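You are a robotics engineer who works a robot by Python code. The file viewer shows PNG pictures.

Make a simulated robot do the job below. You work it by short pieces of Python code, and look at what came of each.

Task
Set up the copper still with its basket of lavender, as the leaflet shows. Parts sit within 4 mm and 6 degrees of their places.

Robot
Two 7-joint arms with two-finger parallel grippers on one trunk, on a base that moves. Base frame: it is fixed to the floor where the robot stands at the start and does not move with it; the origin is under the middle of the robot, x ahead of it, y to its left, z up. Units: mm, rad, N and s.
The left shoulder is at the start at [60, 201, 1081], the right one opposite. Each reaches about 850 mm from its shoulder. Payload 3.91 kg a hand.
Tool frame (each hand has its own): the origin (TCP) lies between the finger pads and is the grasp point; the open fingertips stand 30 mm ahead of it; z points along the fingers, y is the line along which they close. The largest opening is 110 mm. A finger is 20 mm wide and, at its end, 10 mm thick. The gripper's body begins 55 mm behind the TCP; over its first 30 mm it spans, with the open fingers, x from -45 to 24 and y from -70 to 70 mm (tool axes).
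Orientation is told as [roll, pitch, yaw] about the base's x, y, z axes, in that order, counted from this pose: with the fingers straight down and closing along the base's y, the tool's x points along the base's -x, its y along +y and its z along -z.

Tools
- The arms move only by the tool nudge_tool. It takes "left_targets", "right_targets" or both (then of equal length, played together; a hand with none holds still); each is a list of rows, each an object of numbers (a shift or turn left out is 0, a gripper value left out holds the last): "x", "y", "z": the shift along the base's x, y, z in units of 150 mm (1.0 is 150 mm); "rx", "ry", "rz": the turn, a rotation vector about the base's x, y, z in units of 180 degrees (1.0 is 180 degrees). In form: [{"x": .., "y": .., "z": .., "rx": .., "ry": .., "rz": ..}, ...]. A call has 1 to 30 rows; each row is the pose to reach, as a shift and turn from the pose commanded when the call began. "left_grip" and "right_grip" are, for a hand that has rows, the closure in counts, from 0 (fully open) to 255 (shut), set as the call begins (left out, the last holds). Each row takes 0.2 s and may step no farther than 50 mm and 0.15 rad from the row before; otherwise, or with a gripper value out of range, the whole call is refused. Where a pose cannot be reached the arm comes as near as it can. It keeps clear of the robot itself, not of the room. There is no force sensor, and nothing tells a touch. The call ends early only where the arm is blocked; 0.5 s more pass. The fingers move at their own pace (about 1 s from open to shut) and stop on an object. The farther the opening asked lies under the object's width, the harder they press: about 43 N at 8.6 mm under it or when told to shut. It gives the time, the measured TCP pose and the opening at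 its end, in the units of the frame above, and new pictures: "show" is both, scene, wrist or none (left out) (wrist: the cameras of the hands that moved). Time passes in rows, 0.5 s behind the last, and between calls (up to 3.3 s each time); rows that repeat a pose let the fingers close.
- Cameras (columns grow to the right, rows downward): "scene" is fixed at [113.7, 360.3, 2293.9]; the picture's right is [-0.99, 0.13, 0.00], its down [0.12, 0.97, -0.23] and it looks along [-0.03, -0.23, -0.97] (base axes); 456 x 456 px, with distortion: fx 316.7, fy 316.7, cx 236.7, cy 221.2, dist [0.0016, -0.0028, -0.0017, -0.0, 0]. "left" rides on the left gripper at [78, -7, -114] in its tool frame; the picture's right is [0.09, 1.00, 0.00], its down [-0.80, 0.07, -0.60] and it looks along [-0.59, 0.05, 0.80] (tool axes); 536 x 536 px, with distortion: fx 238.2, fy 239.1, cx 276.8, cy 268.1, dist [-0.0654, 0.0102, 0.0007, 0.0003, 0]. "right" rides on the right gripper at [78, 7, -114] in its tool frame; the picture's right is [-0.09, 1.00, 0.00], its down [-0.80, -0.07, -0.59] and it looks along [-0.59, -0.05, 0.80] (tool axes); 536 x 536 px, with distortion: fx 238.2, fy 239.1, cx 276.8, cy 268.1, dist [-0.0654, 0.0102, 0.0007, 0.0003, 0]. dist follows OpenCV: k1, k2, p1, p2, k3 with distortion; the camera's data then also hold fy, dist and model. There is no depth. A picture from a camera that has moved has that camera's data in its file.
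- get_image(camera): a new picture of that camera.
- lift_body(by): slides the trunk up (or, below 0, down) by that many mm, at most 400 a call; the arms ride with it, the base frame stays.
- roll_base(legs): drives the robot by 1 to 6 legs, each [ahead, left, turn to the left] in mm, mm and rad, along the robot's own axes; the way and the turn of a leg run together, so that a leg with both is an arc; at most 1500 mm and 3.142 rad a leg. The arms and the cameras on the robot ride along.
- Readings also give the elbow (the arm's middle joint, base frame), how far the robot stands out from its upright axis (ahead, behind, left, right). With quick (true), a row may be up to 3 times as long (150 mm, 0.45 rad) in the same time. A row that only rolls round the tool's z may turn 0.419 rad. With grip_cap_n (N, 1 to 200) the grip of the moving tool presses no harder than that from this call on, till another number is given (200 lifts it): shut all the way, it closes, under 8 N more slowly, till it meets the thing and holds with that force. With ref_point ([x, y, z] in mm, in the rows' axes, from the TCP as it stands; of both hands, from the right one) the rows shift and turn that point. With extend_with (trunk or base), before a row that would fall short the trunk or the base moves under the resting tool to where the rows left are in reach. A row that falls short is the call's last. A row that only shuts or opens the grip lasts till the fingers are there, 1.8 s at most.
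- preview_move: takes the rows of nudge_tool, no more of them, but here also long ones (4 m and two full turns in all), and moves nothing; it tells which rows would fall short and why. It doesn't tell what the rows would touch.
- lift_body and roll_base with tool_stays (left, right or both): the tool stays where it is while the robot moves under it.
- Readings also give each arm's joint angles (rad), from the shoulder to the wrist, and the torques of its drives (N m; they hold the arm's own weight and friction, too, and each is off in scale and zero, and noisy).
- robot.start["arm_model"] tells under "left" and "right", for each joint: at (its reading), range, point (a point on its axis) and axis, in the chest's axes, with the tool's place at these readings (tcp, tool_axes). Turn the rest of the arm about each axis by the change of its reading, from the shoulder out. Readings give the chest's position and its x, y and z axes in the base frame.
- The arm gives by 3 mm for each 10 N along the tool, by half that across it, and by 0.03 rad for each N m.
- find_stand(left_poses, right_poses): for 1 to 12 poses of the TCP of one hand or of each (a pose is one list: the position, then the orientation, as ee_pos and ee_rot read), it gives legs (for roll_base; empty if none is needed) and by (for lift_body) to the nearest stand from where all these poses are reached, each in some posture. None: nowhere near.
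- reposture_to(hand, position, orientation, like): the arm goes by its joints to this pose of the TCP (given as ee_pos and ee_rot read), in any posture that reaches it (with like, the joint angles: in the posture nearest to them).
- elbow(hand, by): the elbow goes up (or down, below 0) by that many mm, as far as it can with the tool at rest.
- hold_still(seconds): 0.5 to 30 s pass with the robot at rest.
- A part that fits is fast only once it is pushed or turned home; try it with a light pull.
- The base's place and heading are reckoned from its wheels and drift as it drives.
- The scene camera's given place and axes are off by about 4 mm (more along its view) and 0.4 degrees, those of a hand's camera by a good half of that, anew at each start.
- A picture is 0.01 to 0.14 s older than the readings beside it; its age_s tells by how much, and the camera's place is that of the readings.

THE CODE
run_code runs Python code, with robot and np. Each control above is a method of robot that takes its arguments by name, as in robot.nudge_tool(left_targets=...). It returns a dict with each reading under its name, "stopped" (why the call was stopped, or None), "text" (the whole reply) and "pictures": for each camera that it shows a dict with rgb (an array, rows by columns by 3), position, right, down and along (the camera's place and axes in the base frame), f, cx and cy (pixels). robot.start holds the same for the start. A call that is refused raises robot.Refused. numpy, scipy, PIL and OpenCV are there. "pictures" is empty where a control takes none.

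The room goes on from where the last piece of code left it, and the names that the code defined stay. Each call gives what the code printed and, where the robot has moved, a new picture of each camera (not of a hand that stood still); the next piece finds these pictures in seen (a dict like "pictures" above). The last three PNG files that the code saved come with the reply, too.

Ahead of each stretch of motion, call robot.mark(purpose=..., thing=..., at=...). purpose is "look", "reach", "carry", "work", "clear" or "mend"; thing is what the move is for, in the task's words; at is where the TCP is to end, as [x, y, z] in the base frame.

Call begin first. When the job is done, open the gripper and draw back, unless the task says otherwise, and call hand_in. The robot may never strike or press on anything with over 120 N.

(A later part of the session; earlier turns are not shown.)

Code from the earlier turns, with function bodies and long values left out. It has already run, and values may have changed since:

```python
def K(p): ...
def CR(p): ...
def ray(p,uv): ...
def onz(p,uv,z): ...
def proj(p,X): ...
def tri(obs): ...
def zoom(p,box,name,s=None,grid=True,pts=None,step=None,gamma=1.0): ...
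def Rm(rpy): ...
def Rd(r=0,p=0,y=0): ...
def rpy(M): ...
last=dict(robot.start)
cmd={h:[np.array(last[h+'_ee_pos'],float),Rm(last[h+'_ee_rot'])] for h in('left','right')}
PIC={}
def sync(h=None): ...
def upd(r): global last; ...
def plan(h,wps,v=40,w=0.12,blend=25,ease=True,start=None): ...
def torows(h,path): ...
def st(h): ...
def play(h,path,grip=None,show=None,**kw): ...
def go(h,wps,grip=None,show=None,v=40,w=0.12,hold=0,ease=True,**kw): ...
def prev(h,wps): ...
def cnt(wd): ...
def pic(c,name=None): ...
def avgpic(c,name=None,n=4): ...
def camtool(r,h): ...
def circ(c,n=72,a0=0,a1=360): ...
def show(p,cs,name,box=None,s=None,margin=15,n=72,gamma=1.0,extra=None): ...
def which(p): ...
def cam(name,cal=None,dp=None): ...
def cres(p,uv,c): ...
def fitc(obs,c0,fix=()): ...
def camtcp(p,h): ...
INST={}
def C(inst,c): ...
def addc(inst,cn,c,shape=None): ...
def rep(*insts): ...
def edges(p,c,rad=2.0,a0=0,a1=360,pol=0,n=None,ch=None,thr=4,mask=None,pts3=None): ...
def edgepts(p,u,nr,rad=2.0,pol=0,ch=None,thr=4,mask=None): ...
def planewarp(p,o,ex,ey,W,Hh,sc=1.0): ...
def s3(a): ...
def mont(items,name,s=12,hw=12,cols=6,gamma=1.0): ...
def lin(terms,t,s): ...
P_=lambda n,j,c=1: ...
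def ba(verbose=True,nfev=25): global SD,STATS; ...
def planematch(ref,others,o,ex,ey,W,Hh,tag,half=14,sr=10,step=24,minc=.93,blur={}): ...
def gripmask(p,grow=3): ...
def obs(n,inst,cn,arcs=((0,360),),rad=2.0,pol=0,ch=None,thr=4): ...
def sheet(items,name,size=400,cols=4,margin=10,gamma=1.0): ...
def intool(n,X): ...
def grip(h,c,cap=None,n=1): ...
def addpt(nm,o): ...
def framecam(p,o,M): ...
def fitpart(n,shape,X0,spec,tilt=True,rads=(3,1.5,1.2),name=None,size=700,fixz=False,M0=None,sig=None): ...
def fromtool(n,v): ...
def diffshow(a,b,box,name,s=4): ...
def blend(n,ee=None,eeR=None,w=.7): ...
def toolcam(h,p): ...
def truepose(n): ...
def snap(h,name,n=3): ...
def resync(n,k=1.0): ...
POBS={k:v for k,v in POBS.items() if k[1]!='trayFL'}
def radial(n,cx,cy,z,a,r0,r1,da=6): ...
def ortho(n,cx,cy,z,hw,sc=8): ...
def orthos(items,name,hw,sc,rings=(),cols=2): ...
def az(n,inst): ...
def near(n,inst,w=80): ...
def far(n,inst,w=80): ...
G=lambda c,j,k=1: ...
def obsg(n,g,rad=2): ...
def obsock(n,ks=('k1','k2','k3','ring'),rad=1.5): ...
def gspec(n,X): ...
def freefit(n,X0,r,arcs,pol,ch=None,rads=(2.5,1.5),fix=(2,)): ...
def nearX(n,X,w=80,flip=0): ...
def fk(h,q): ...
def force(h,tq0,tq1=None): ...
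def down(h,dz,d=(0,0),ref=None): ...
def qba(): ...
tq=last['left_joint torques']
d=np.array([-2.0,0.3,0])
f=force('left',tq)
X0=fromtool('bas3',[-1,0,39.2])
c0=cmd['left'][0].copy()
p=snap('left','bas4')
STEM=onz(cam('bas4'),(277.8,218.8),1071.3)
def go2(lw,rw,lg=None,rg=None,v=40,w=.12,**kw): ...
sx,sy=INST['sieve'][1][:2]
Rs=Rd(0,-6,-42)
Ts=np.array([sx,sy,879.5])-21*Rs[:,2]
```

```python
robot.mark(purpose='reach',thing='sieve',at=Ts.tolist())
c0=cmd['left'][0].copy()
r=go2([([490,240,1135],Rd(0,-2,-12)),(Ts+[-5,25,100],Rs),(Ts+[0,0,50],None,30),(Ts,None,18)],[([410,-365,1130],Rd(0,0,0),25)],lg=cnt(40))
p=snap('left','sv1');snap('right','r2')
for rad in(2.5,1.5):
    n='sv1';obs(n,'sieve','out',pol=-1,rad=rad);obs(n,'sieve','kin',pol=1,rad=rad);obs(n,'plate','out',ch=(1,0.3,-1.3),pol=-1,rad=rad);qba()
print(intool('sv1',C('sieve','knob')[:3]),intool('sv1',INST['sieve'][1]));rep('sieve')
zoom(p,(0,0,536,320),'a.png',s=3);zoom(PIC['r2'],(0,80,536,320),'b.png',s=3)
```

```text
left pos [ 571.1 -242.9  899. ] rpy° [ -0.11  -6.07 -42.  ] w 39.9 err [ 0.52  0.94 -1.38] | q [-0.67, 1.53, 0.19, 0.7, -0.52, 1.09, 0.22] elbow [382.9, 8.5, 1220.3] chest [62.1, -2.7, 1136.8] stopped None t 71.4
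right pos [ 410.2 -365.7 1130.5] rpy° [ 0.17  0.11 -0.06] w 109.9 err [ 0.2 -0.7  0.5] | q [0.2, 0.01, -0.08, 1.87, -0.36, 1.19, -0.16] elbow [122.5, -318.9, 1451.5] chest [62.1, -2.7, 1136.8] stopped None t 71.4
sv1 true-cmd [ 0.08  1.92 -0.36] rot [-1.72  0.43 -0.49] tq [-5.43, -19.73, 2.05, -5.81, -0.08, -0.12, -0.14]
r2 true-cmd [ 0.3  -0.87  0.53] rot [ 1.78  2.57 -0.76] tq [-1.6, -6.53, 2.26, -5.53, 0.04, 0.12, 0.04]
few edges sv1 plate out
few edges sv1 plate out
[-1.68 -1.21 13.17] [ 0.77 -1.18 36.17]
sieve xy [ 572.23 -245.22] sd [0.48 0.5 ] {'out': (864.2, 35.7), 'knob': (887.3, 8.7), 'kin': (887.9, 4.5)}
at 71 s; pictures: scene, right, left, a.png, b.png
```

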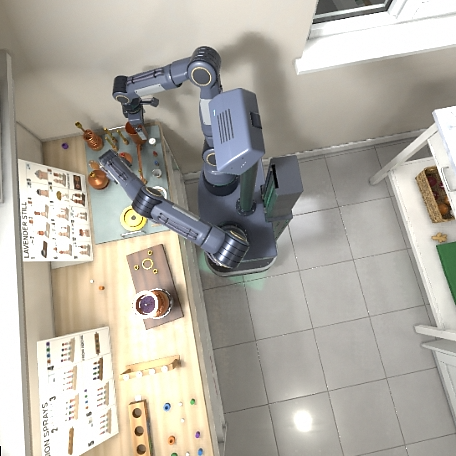

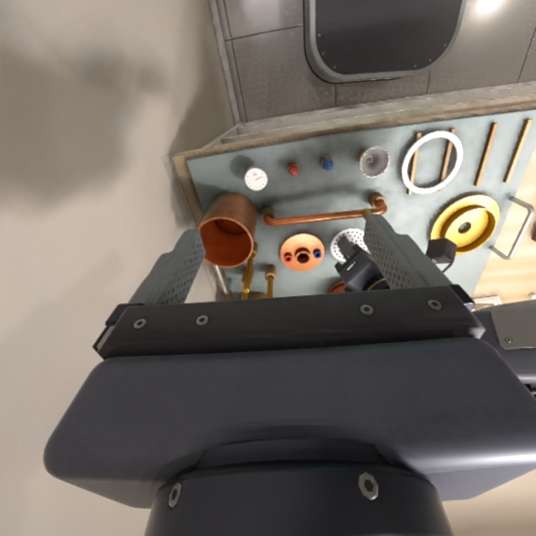

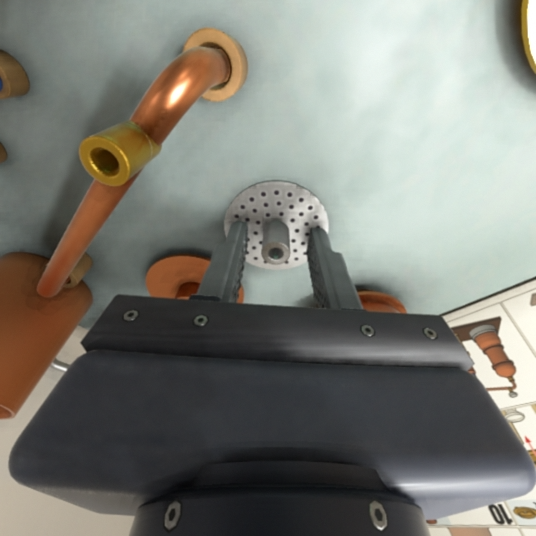

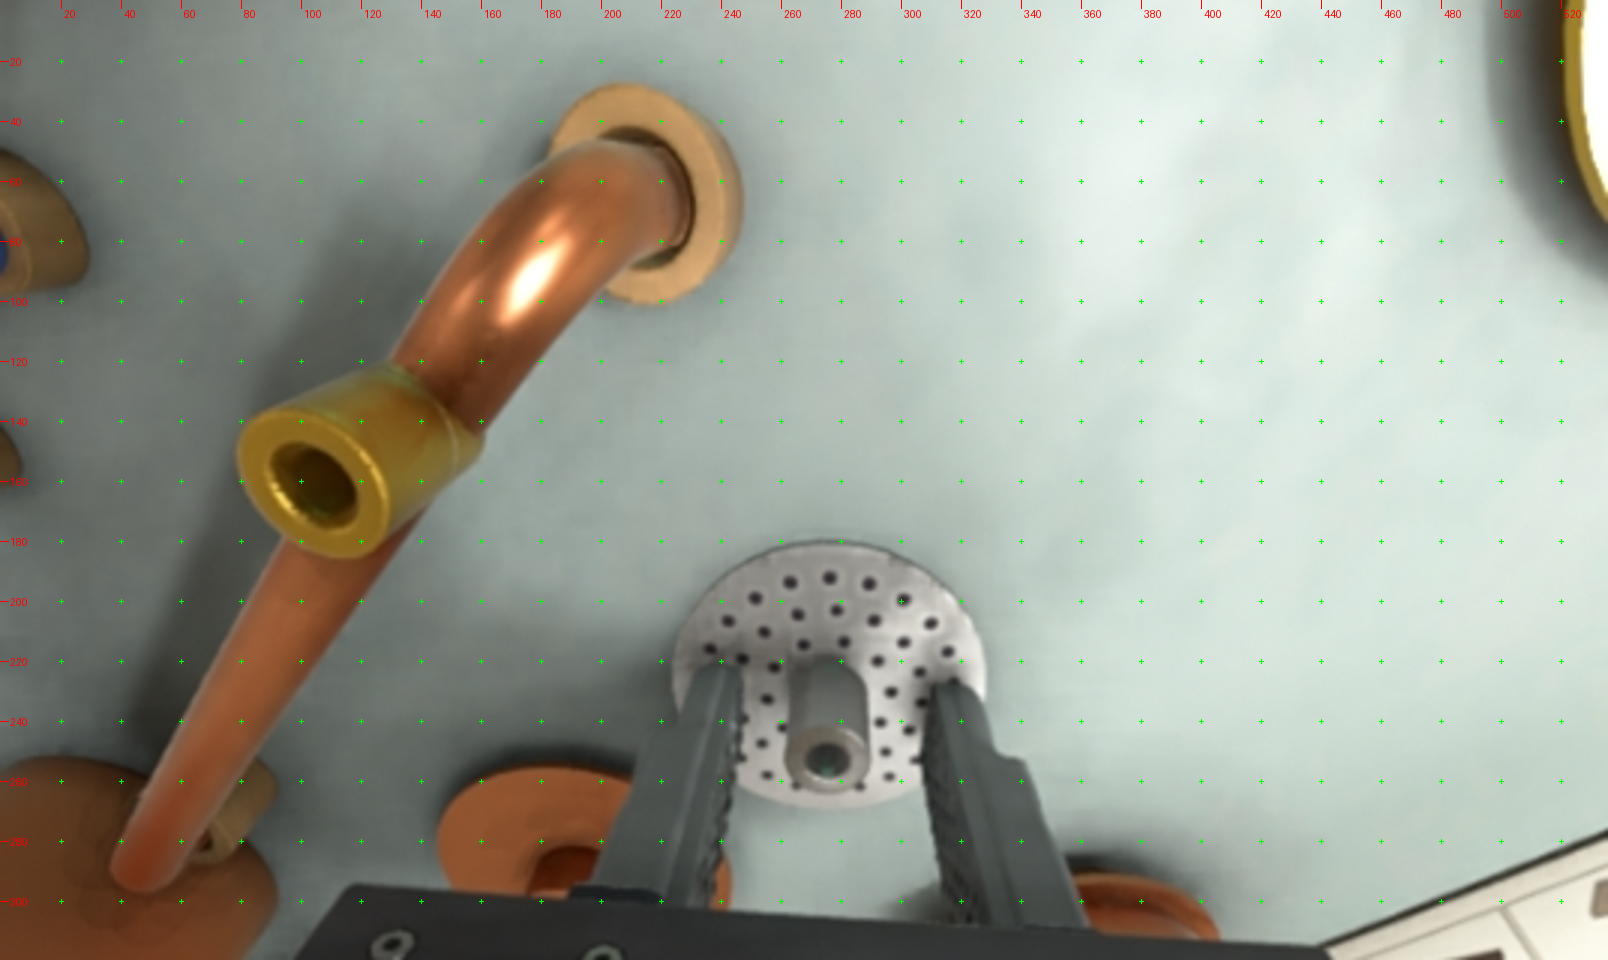

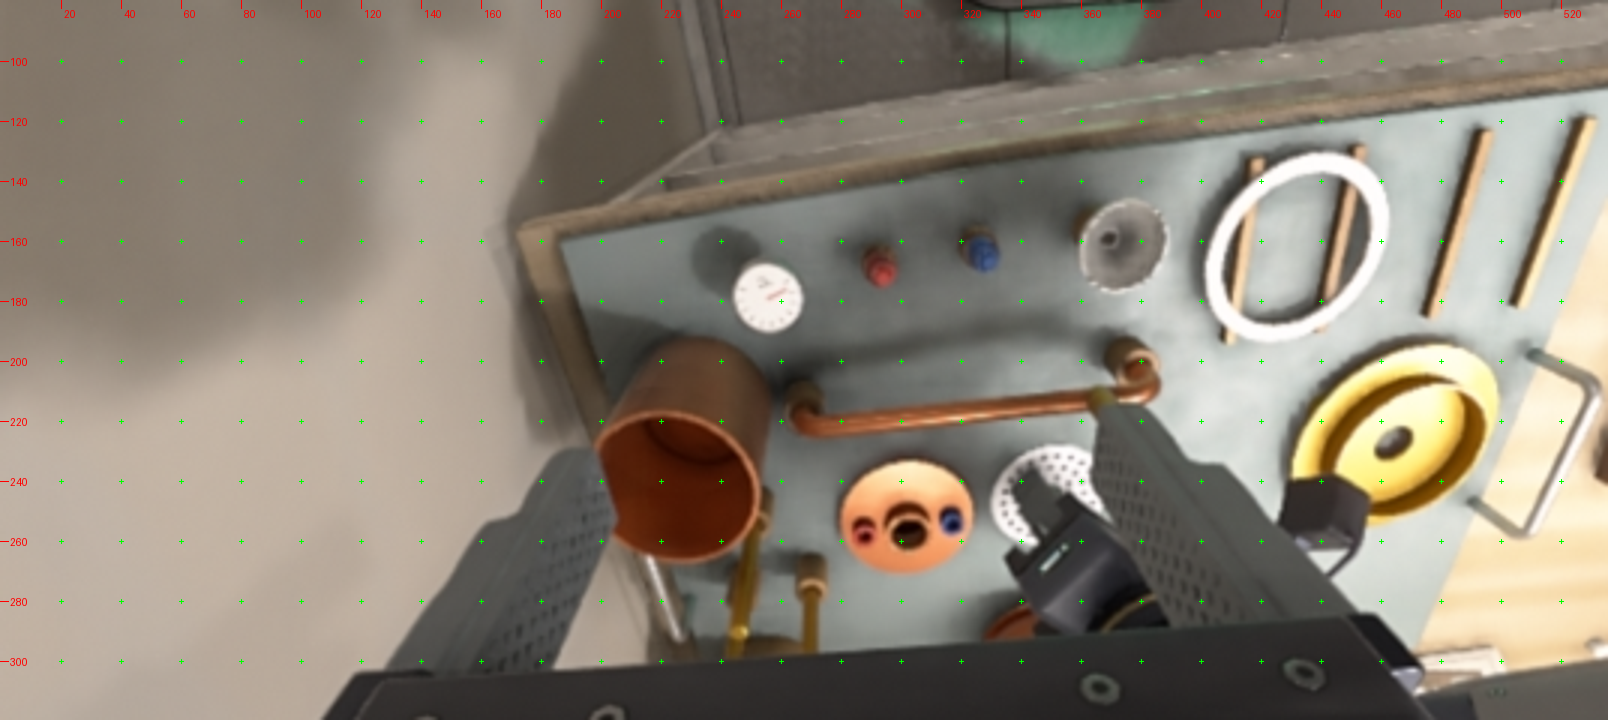

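```python
resync('sv1',.7)
r=grip('left',255,n=3)
Rp=Rd(0,-6,-5);vt=np.array([0.77,0,36.2]);T=np.r_[STEM[:2],1095.5]-Rp@vt;print(T)
c0=cmd['left'][0].copy()
robot.mark(purpose='carry',thing='sieve onto the basket',at=(T-[0,0,51]).tolist())
if 14<last['left_grip_width']<20:
    r=go('left',[(c0+[0,0,90],None,28),([540,-30,1090],None),([485,250,1150],Rp),([T[0],T[1],1150],None,30),(T,None,12)])
    p=snap('left','sv2');zoom(p,(170,100,390,320),'a.png',s=5)
    for rad in(2.5,1.5):
        obsock('sv2',rad=rad);obs('sv2','colH','bore',near('sv2','colH',75),pol=1,rad=rad);qba()
    X0=fromtool('sv2',vt)
    Xs,Ms=fitpart('sv2','sieve',X0,{'out':(-1,None,(0,0,1)),'kin':(1,None,None)},name='b.png')
    print(STEM-Xs,truepose('sv2')[0]-cmd['left'][0])
```

```text
resync [ 0.13  1.11 -0.11] [-1.92 -0.15 -0.63]
left pos [ 570.9 -242.7  900.2] rpy° [ -0.23  -5.96 -42.  ] w 15.6 err [ 0.19  0.04 -0.07] | q [-0.67, 1.53, 0.19, 0.7, -0.51, 1.09, 0.22] elbow [382.8, 8.5, 1223.8] chest [62.2, -2.7, 1136.8] stopped None t 72.6
[ 459.93  354.48 1131.58]
left pos [ 457.2  352.8 1131.1] rpy° [-0.4  -5.79 -4.98] w 0.0 err [-2.73 -1.68 -0.48] | q [0.12, 0.09, -0.13, 1.8, -0.32, 1.09, -0.23] elbow [150.4, 322.1, 1452.0] chest [61.5, -0.5, 1136.2] stopped None t 78.3
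sv2 true-cmd [-2.79 -1.12  0.08] rot [-6.41  4.11 -1.41] tq [-2.71, -7.57, 2.49, -5.79, -0.06, -0.07, -0.04]
sv2 sieve world [ 458.83  354.25 1100.18] tool [ 2.27  0.53 31.54] axis [ 39.8   19.26 999.02] med 0.17 {'out': 19}
[  4.11  -0.03 -28.88] [-2.07 -0.52  0.21]
at 78 s; pictures: scene, left, a.png, b.png
```

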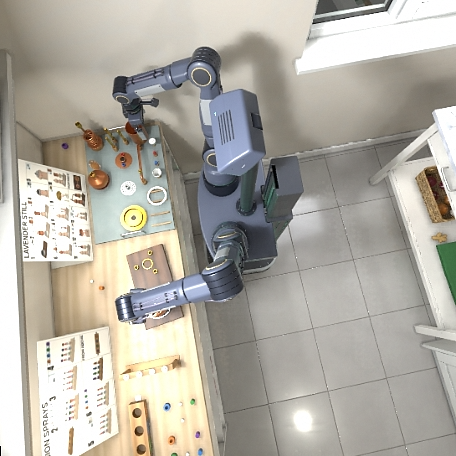

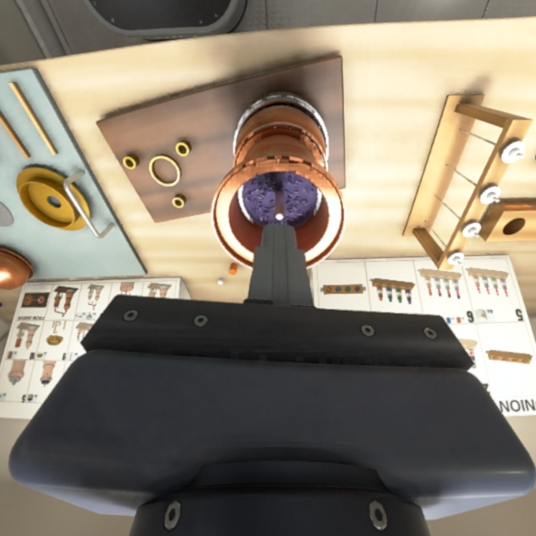

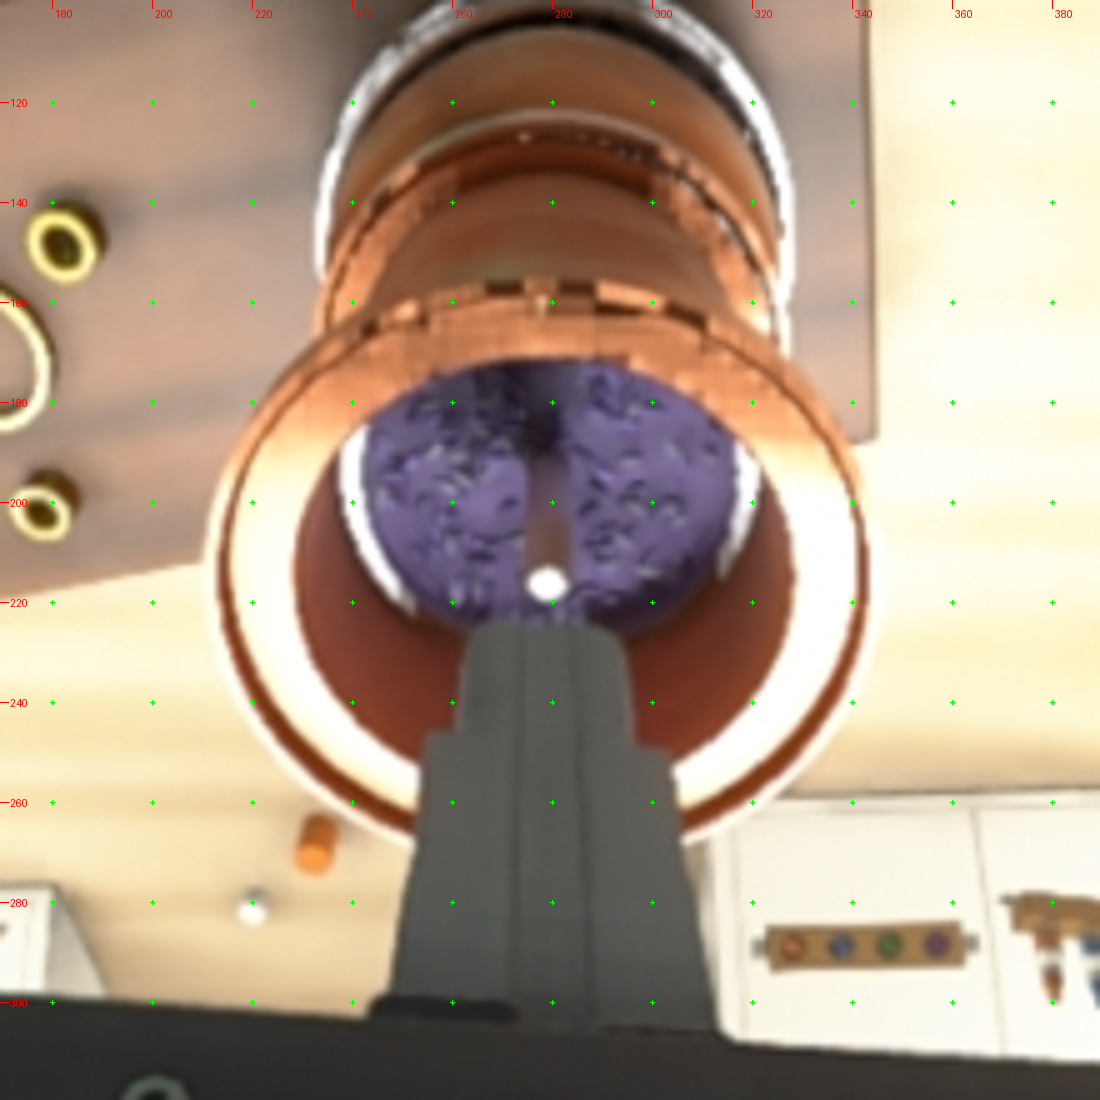

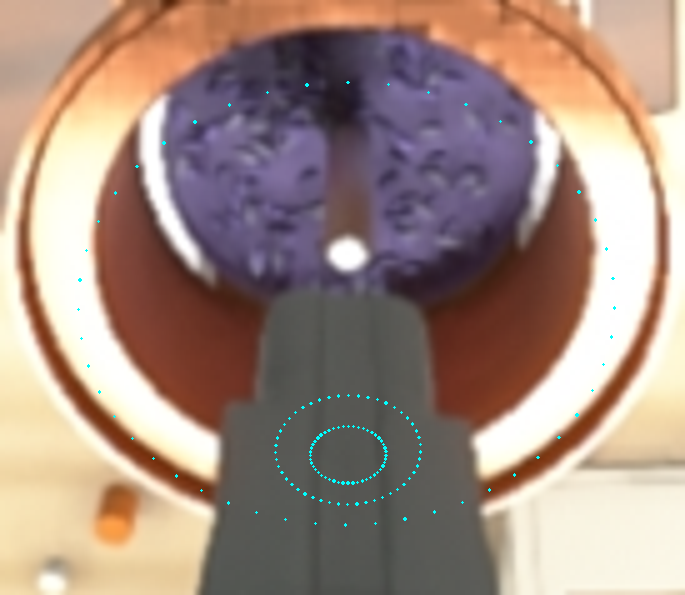

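```python
PIC['s6']=avgpic('scene',n=6);p=snap('right','r3')
zoom(PIC['s6'],(70,110,180,250),'a.png',s=9)
zoom(p,(260,130,536,310),'b.png',s=6)
```

```text
r3 true-cmd [1.01 0.97 1.03] rot [ 0.25  2.15 -0.05] tq [-1.48, -6.33, 2.15, -5.76, 0.05, 0.14, 0.02]
at 78 s; pictures: a.png, b.png
```

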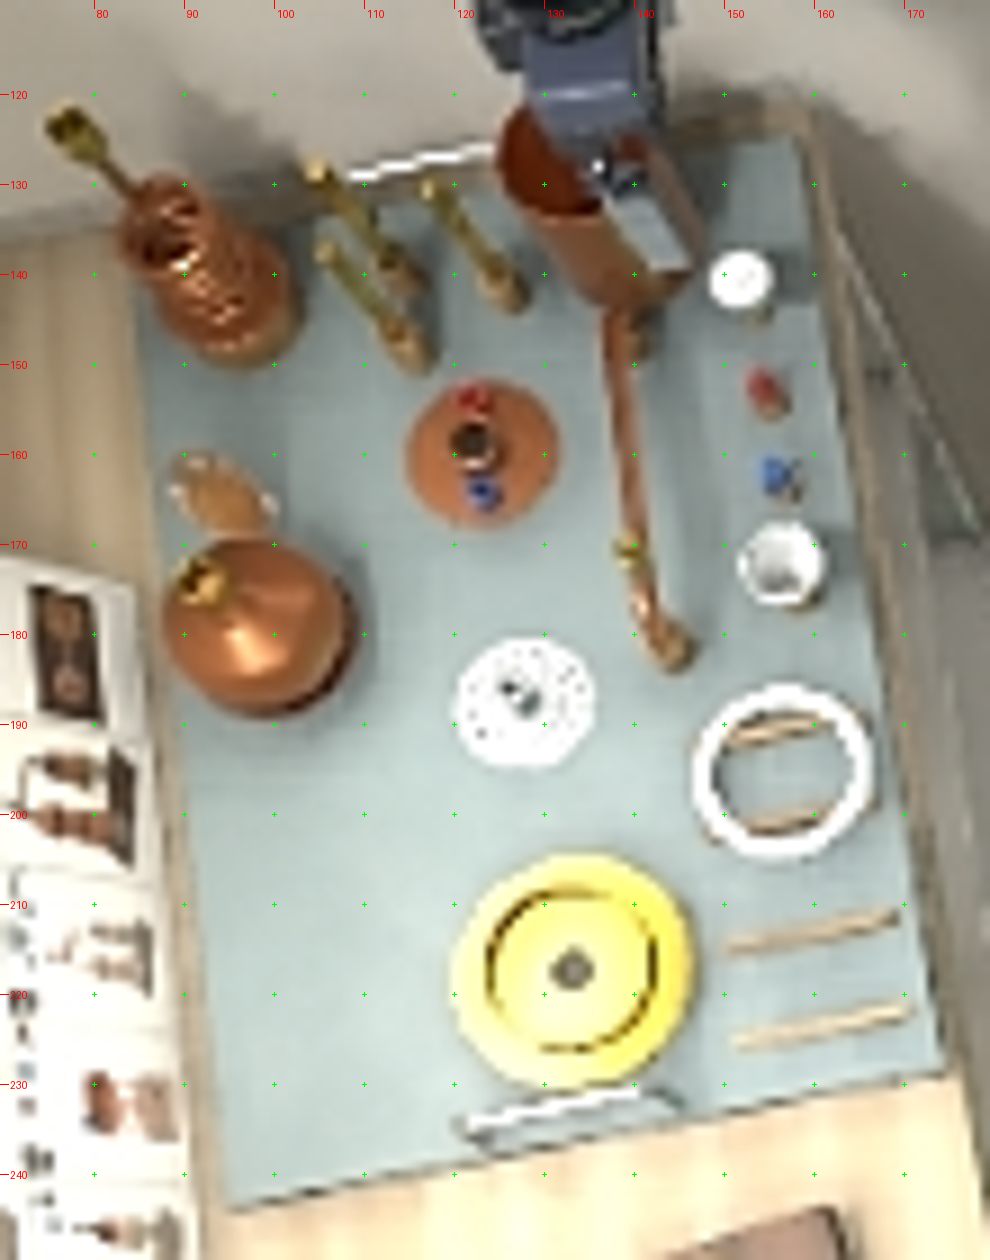

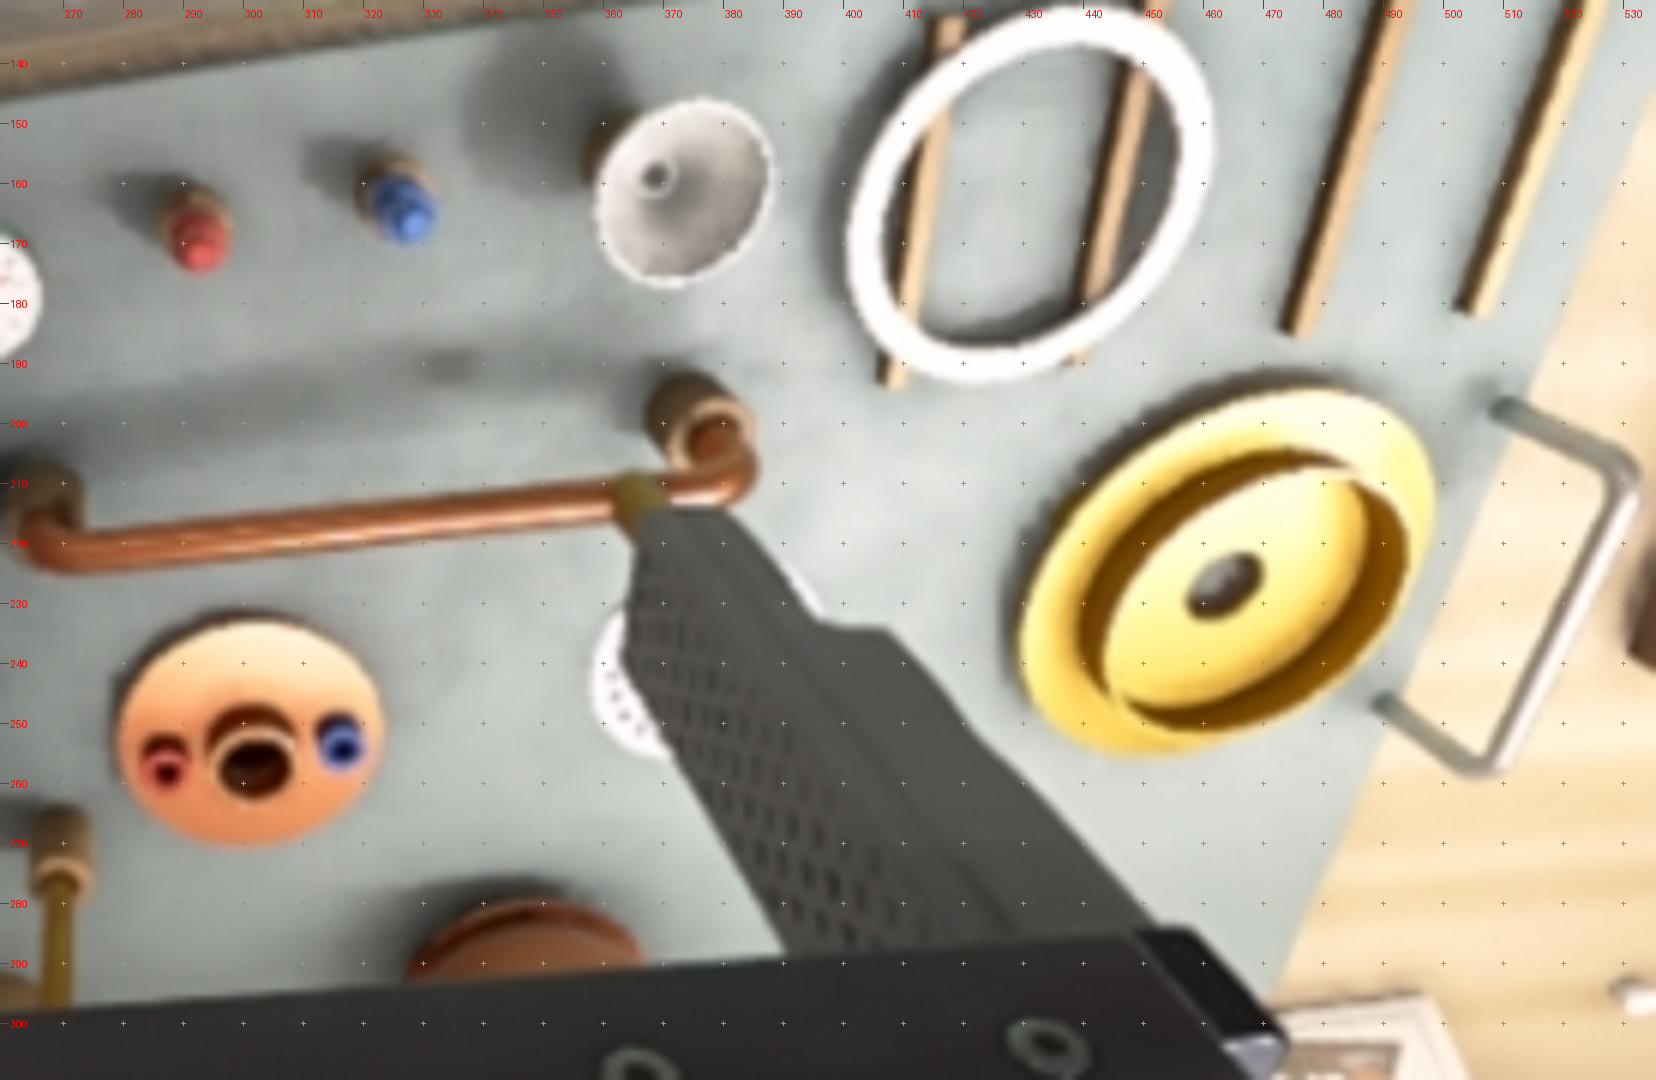

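```python
POBS={k:v for k,v in POBS.items()}
X=onz(cam('s6'),np.array((525,703))/9+[70,110]-.5,864);print(X, onz(cam('s5'),np.array((508,614))/9+[70,110]-.5,864))
X=X+INST['sieve'][1]-onz(cam('s5'),np.array((508,614))/9+[70,110]-.5,864);print(X)
INST['sieve2']=['sieve',X.copy()]
resync('sv2',.7)
robot.mark(purpose='mend',thing='sieve that slipped onto the tray',at=[X[0],X[1],896.5])
Rs=Rd(0,0,-35)
r=go('left',[([490,240,1135],Rd(0,-2,-12)),([X[0]-3,X[1]+20,985],Rs),([X[0],X[1],945],None,25)],grip=cnt(40))
p=snap('left','sv3')
for rad in(4,2,1.5):
    n='sv3';obs(n,'sieve2','out',pol=-1,rad=rad);obs(n,'plate','out',ch=(1,0.3,-1.3),pol=-1,rad=min(rad,2.5));obs(n,'g2','out',far(n,'g2',130),pol=-1,rad=2)
    if rad<3: obs(n,'sieve2','kin',pol=1,rad=rad)
    qba()
rep('sieve2','sieve');print(truepose('sv3')[0]-cmd['left'][0])
zoom(p,(0,0,536,320),'a.png',s=3);zoom(PIC['col2'],(45,105,145,180),'b.png',s=10);sheet([('sv3','sieve2')],'c.png',size=700)
```

```text
[ 565.67 -193.21  864.  ] [ 571.6  -244.17  864.  ]
[ 566.32 -194.29  864.15]
resync [-1.45 -0.36  0.15] [-4.78  3.54 -1.53]
left pos [ 566.5 -195.4  944.5] rpy° [ -0.17   0.17 -35.07] w 39.9 err [ 0.18 -1.11 -0.5 ] | q [-0.64, 1.39, 0.17, 0.82, -0.47, 1.21, 0.3] elbow [385.7, 41.1, 1263.8] chest [60.8, -1.8, 1137.1] stopped None t 82.9
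sv3 true-cmd [-0.09 -0.91 -0.1 ] rot [-0.33  3.64 -1.7 ] tq [-4.87, -20.07, 1.79, -5.24, -0.05, -0.13, -0.12]
sieve2 xy [ 566.13 -192.46] sd [0.71 0.53] {'out': (864.2, 35.7), 'knob': (887.3, 8.7), 'kin': (887.9, 4.6)}
sieve xy [ 572.27 -245.32] sd [0.47 0.49] {'out': (864.1, 35.7), 'knob': (887.2, 8.7), 'kin': (887.7, 4.6)}
[-0.5  -0.76  0.15]
at 83 s; pictures: scene, left, a.png, b.png, c.png
```

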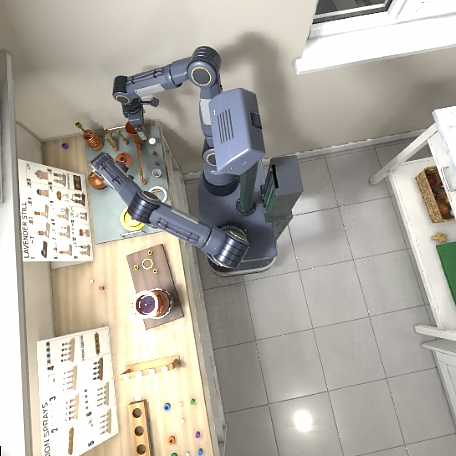

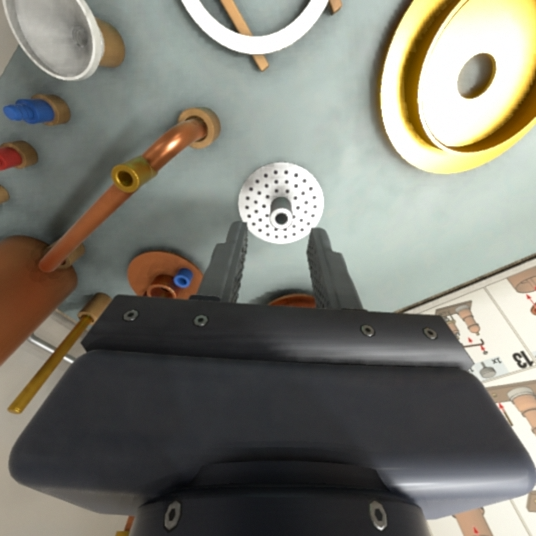

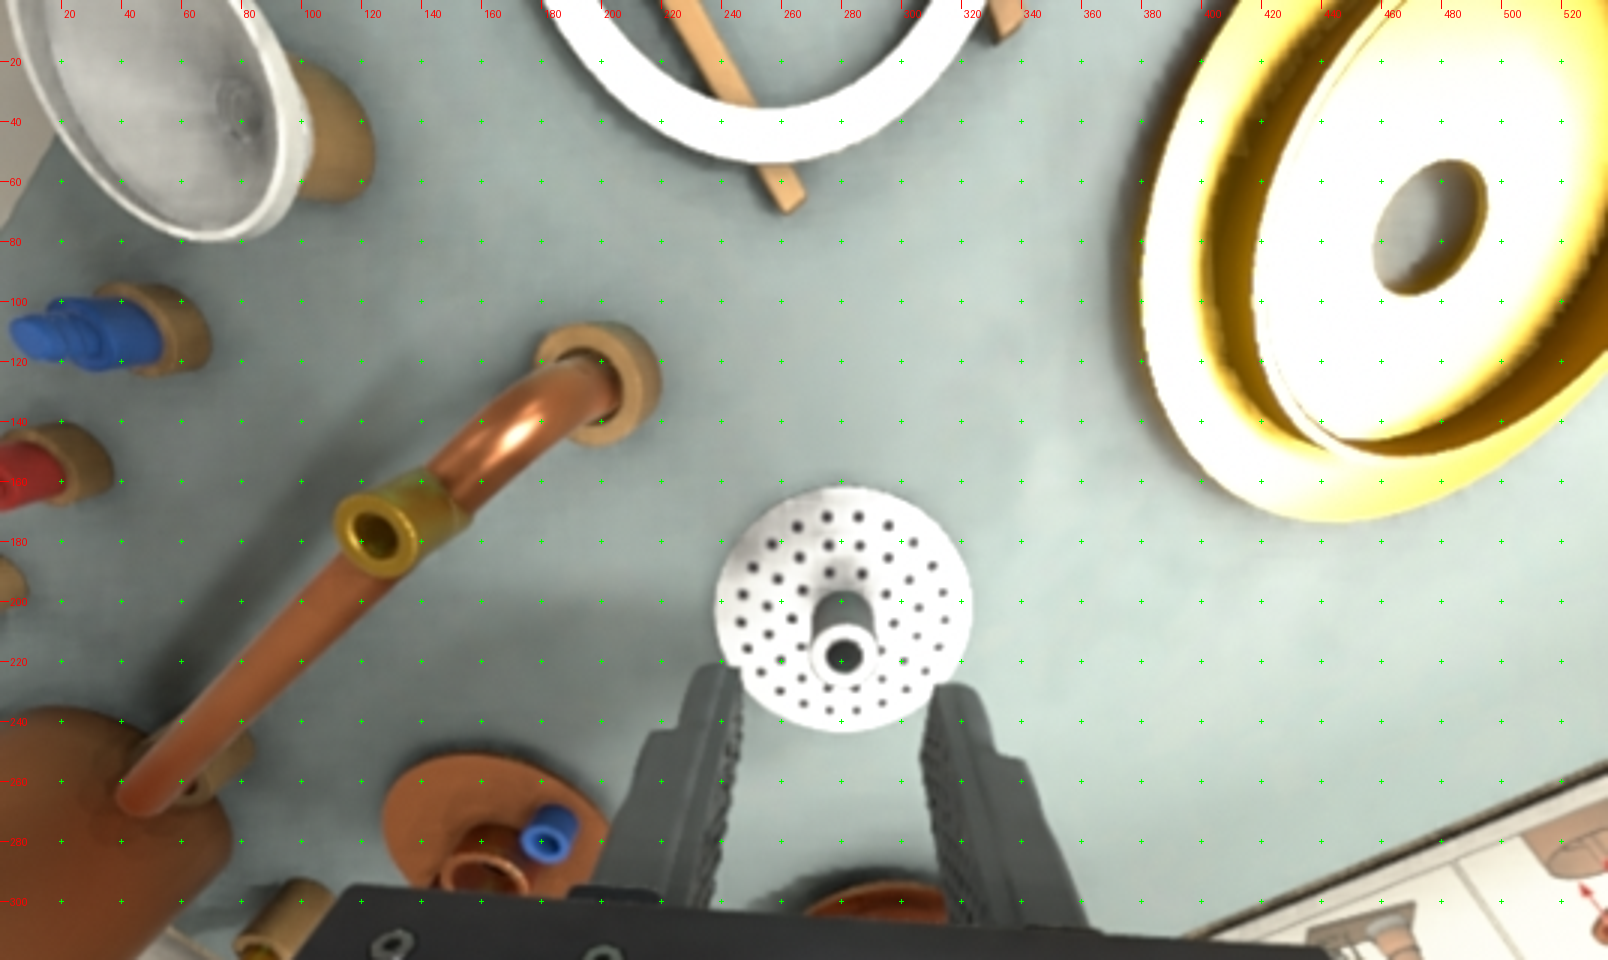

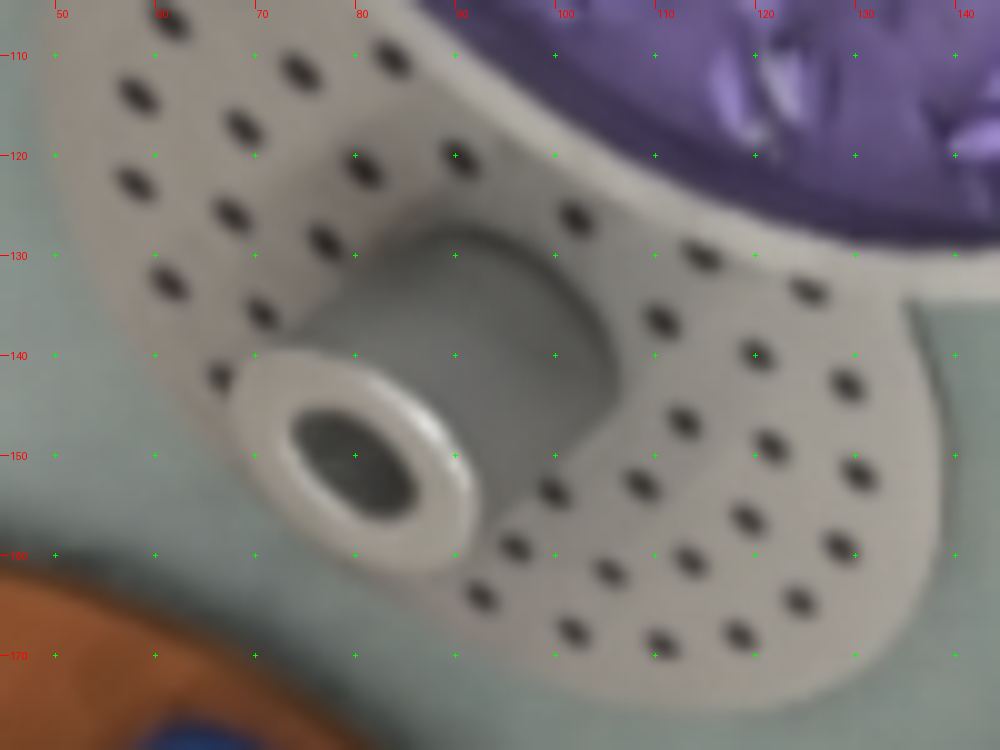

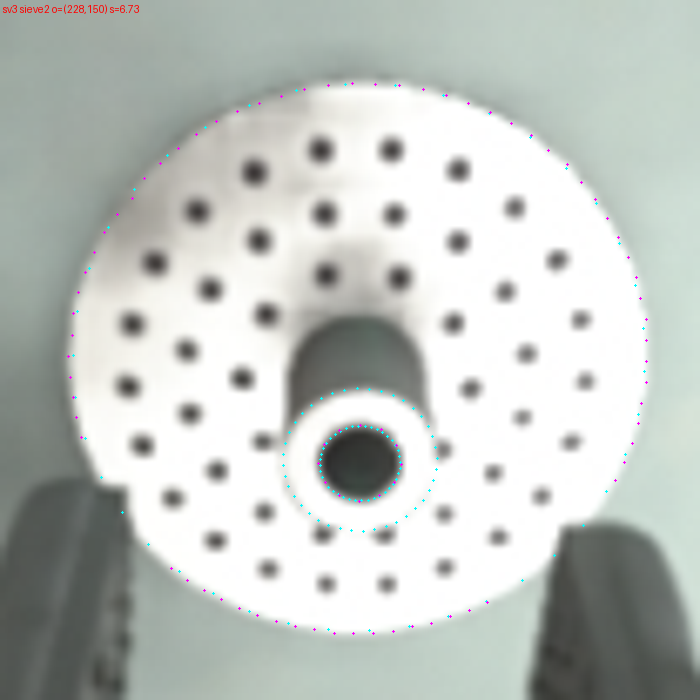

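```python
resync('sv3')
sx,sy,sz=INST['sieve2'][1]
r=go('left',[([sx,sy,910],None,25),([sx,sy,896.8],None,10)],grip=cnt(28))
r=grip('left',255,cap=8,n=3)
p=snap('left','sv4')
specs={'out':(-1,None,None),'kin':(1,None,None)}
Xs,Ms=fitpart('sv4','sieve',INST['sieve2'][1],specs)
c0=cmd['left'][0].copy()
r=go('left',[(c0+[0,0,8],None,10)],hold=3)
p=snap('left','sv5')
Xs,Ms=fitpart('sv5','sieve',fromtool('sv5',intool('sv4',Xs)),specs,name='a.png')
diffshow('sv4','sv5',(200,160,360,300),'b.png',6)
```

```text
resync [-0.5  -0.76  0.15] [-0.78  4.72 -0.14]
left pos [ 567.2 -193.8  896.7] rpy° [ -0.17   0.29 -35.07] w 28.3 err [ 1.07 -1.34 -0.1 ] | q [-0.61, 1.47, 0.16, 0.82, -0.48, 1.13, 0.3] elbow [394.7, 32.2, 1236.5] chest [60.8, -1.9, 1137.1] stopped None t 84.2
left pos [ 567.1 -193.6  896.8] rpy° [  0.     0.   -35.12] w 16.9 err [ 0.97 -1.14  0.  ] | q [-0.61, 1.46, 0.15, 0.83, -0.48, 1.12, 0.3] elbow [393.0, 30.7, 1237.6] chest [60.8, -1.9, 1137.1] stopped None t 86.0
sv4 true-cmd [ 0.39 -0.81  0.34] rot [-0.02 -0.05 -2.56] tq [-5.57, -19.67, 1.95, -4.96, -0.01, -0.02, -0.08]
sv4 sieve world [ 566.1  -192.89  865.05] tool [ 0.56  0.07 32.09] axis [ 13.58  -2.35 999.91] med 0.08 {'out': 60}
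left pos [ 567.6 -192.3  903.1] rpy° [  0.     0.11 -35.12] w 16.9 err [ 1.47  0.16 -1.7 ] | q [-0.62, 1.45, 0.16, 0.83, -0.48, 1.13, 0.3] elbow [392.9, 31.9, 1241.3] chest [60.8, -1.9, 1137.1] stopped None t 87.3
sv5 true-cmd [ 0.74  0.5  -1.04] rot [ 0.54  1.46 -2.87] tq [-5.36, -19.64, 2.06, -5.52, -0.04, -0.05, -0.07]
sv5 sieve world [ 566.15 -191.55  871.57] tool [ 0.78 -0.08 32.19] axis [ -6.94 -16.68 999.84] med 0.1 {'out': 60, 'kin': 4}
at 87 s; pictures: scene, left, a.png, b.png
```

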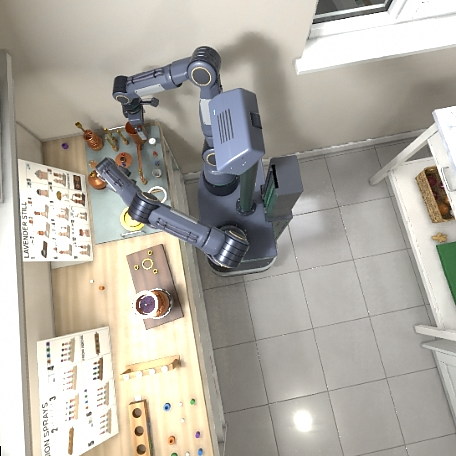

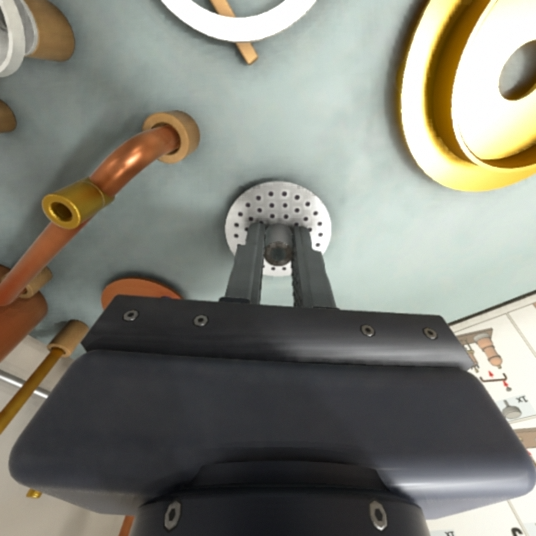

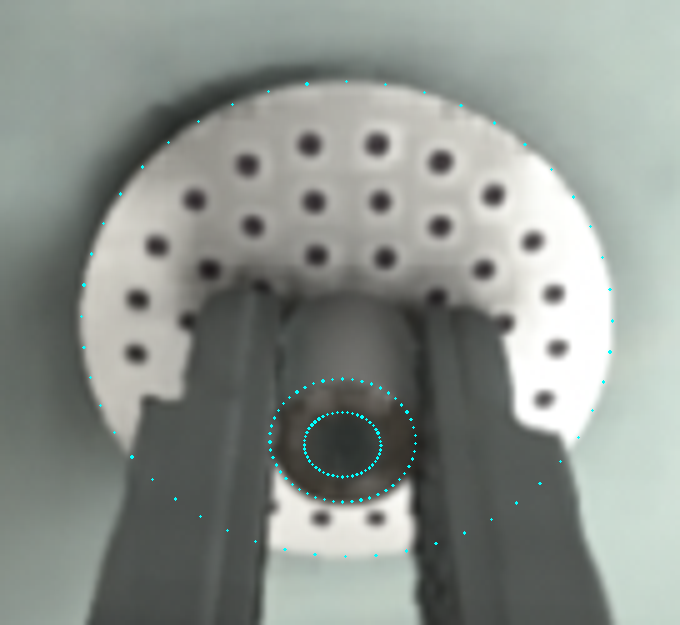

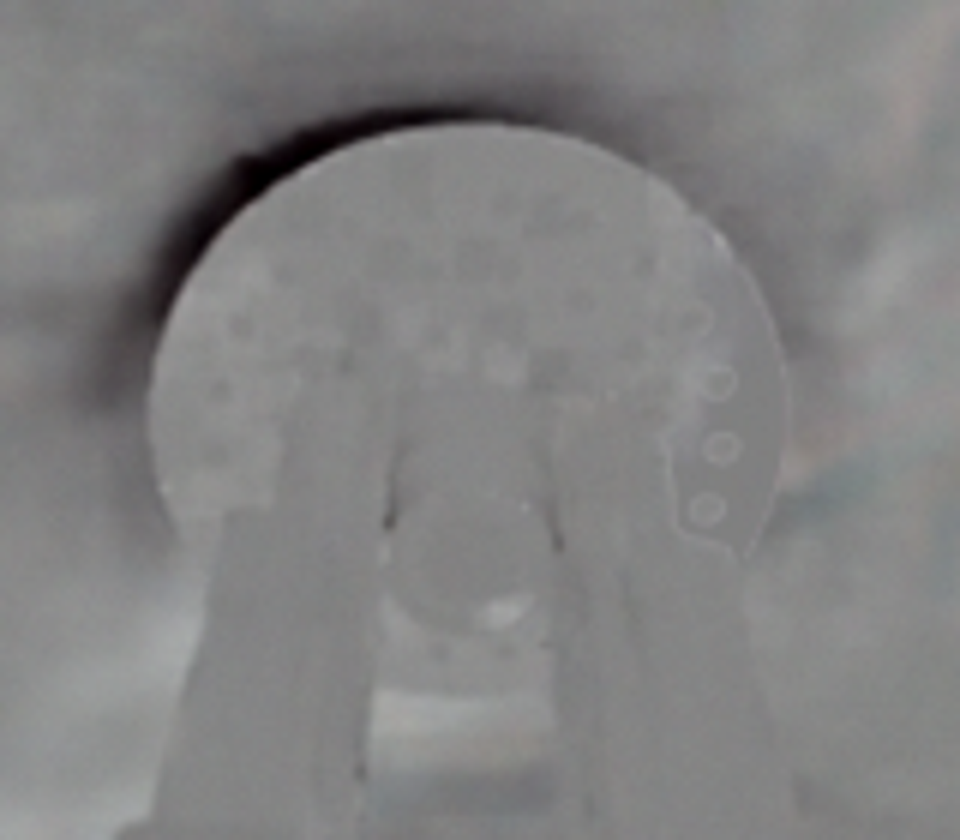

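```python
resync('sv5',.5)
Rp=Rd(0,0,-5);vt=np.array([0.7,0,32.15]);T=np.r_[STEM[:2],1095.5]-Rp@vt;print(T)
c0=cmd['left'][0].copy()
robot.mark(purpose='carry',thing='sieve onto the basket',at=(T-[0,0,51]).tolist())
r=go('left',[(c0+[0,0,55],None,25),([540,-10,1060],None),([485,250,1146],Rp),([T[0],T[1],1146],None,30),(T,None,12)],v=35)
p=snap('left','sv6');zoom(p,(170,100,390,320),'a.png',s=5)
if last['left_grip_width']>14:
    for rad in(2.5,1.5):
        obsock('sv6',rad=rad);obs('sv6','colH','bore',near('sv6','colH',75),pol=1,rad=rad);qba()
    X0=fromtool('sv6',vt)
    Xs,Ms=fitpart('sv6','sieve',X0,{'out':(-1,None,(0,0,1))},tilt=False,name='b.png')
    print(STEM-Xs,STEM-X0,truepose('sv6')[0]-cmd['left'][0],onz(cam('sv2'),(279,216.2),1071.3));rep('colH')
```

```text
resync [ 0.37  0.25 -0.52] [ 0.54  1.46 -2.87]
[ 463.64  354.16 1127.65]
left pos [ 464.6  354.8 1128.9] rpy° [ 0.06 -0.11 -5.16] w 16.9 err [0.96 0.64 1.25] | q [0.13, 0.16, -0.1, 1.72, -0.35, 1.2, -0.2] elbow [173.9, 322.2, 1449.6] chest [61.8, 0.8, 1136.9] stopped None t 92.9
sv6 true-cmd [0.6  0.68 1.72] rot [ 0.96 -1.95 -2.57] tq [-2.92, -8.99, 2.34, -5.64, -0.1, 0.0, -0.08]
sv6 sieve world [ 463.01  354.66 1096.37] tool [ 0.83  0.05 32.29] axis [   0.   -0. 1000.] med 0.14 {'out': 45}
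[ -0.07  -0.44 -25.07] [ -0.2   -0.38 -25.21] [0.11 0.36 1.02] [ 462.91  354.19 1071.3 ]
colH xy [463.01 353.67] sd [0.5  0.44] {'top': (1083.8, 49.3), 'bore': (1078.2, 37.6), 'seat': (1078.2, 46.7), 'foot': (990.0, 45.3)}
at 93 s; pictures: scene, left, a.png, b.png
```

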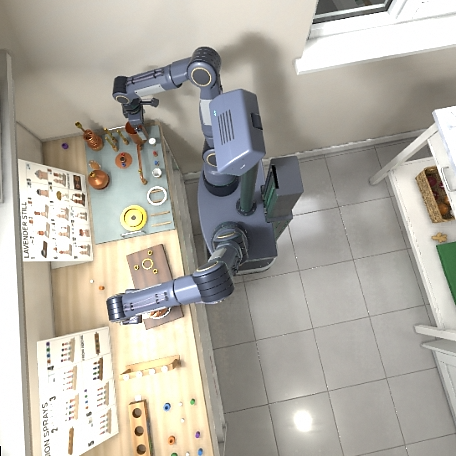

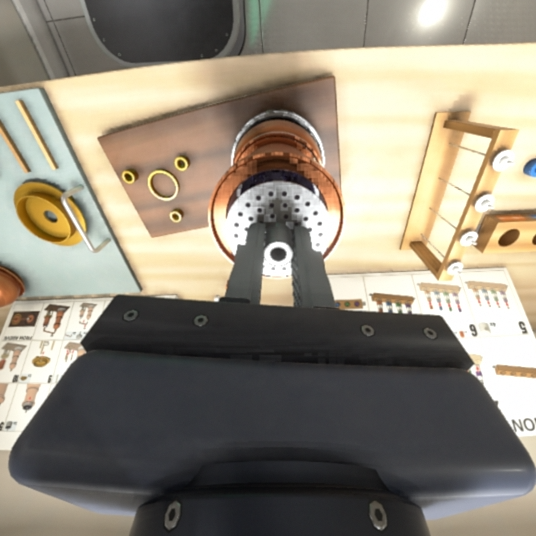

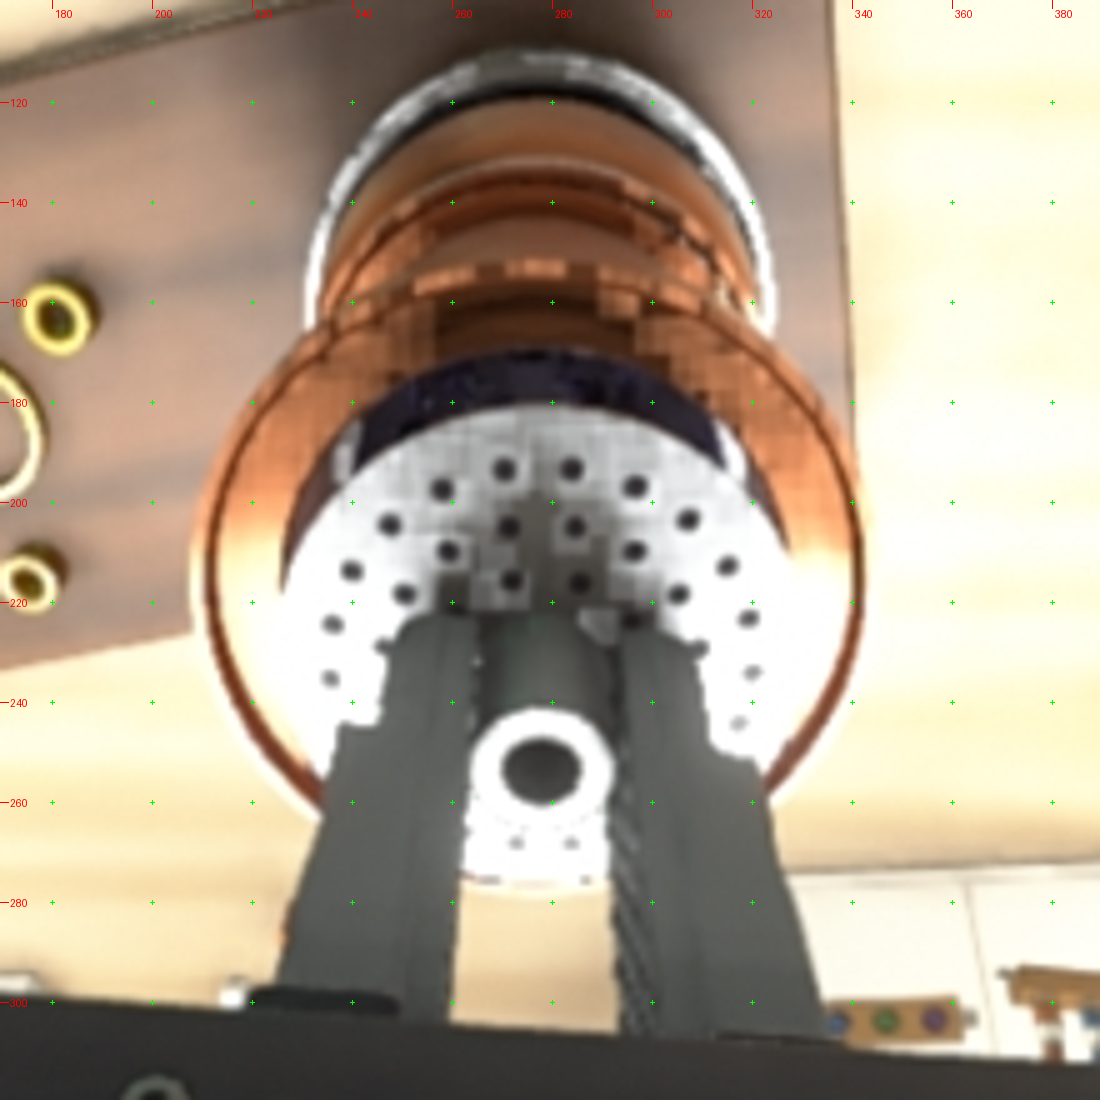

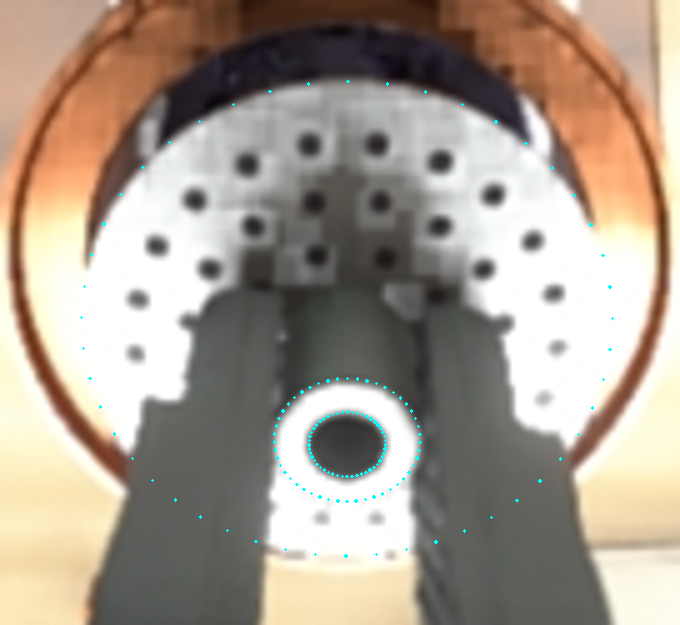

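```python
resync('sv6');tq=last['left_joint torques'];c0=cmd['left'][0].copy();d=np.array([-0.1,-0.4,0])
r=go('left',[(c0+d+[0,0,-17],None,12),(c0+d+[0,0,-28],None,7)])
f=force('left',tq)
p=snap('left','sv7');Xs,Ms=fitpart('sv7','sieve',fromtool('sv7',vt),{'kin':(1,None,None)},tilt=False)
zoom(p,(190,150,370,320),'a.png',s=5,gamma=.8)
```

```text
resync [0.11 0.36 1.02] [ 0.59 -2.98 -1.02]
left pos [ 464.2  356.4 1099.4] rpy° [ 0.06 -0.06 -5.16] w 16.9 err [ 0.56  2.28 -1.27] | q [0.14, 0.2, -0.12, 1.77, -0.36, 1.1, -0.19] elbow [185.7, 324.6, 1446.0] chest [61.8, 0.8, 1136.9] stopped None t 94.2
force on tool ~ [-0.3 -0.5  1.4] moment [0.14 0.08 0.  ]
sv7 true-cmd [-0.05  1.63 -0.93] rot [ 0.67 -1.28 -2.91] tq [-2.89, -8.67, 1.91, -5.48, -0.04, -0.13, -0.09]
sv7 sieve world [ 460.22  355.79 1071.88] tool [ 3.39 -0.29 27.86] axis [  -0.   -0. 1000.] med 0.1 {'kin': 13}
at 94 s; pictures: scene, left, a.png
```

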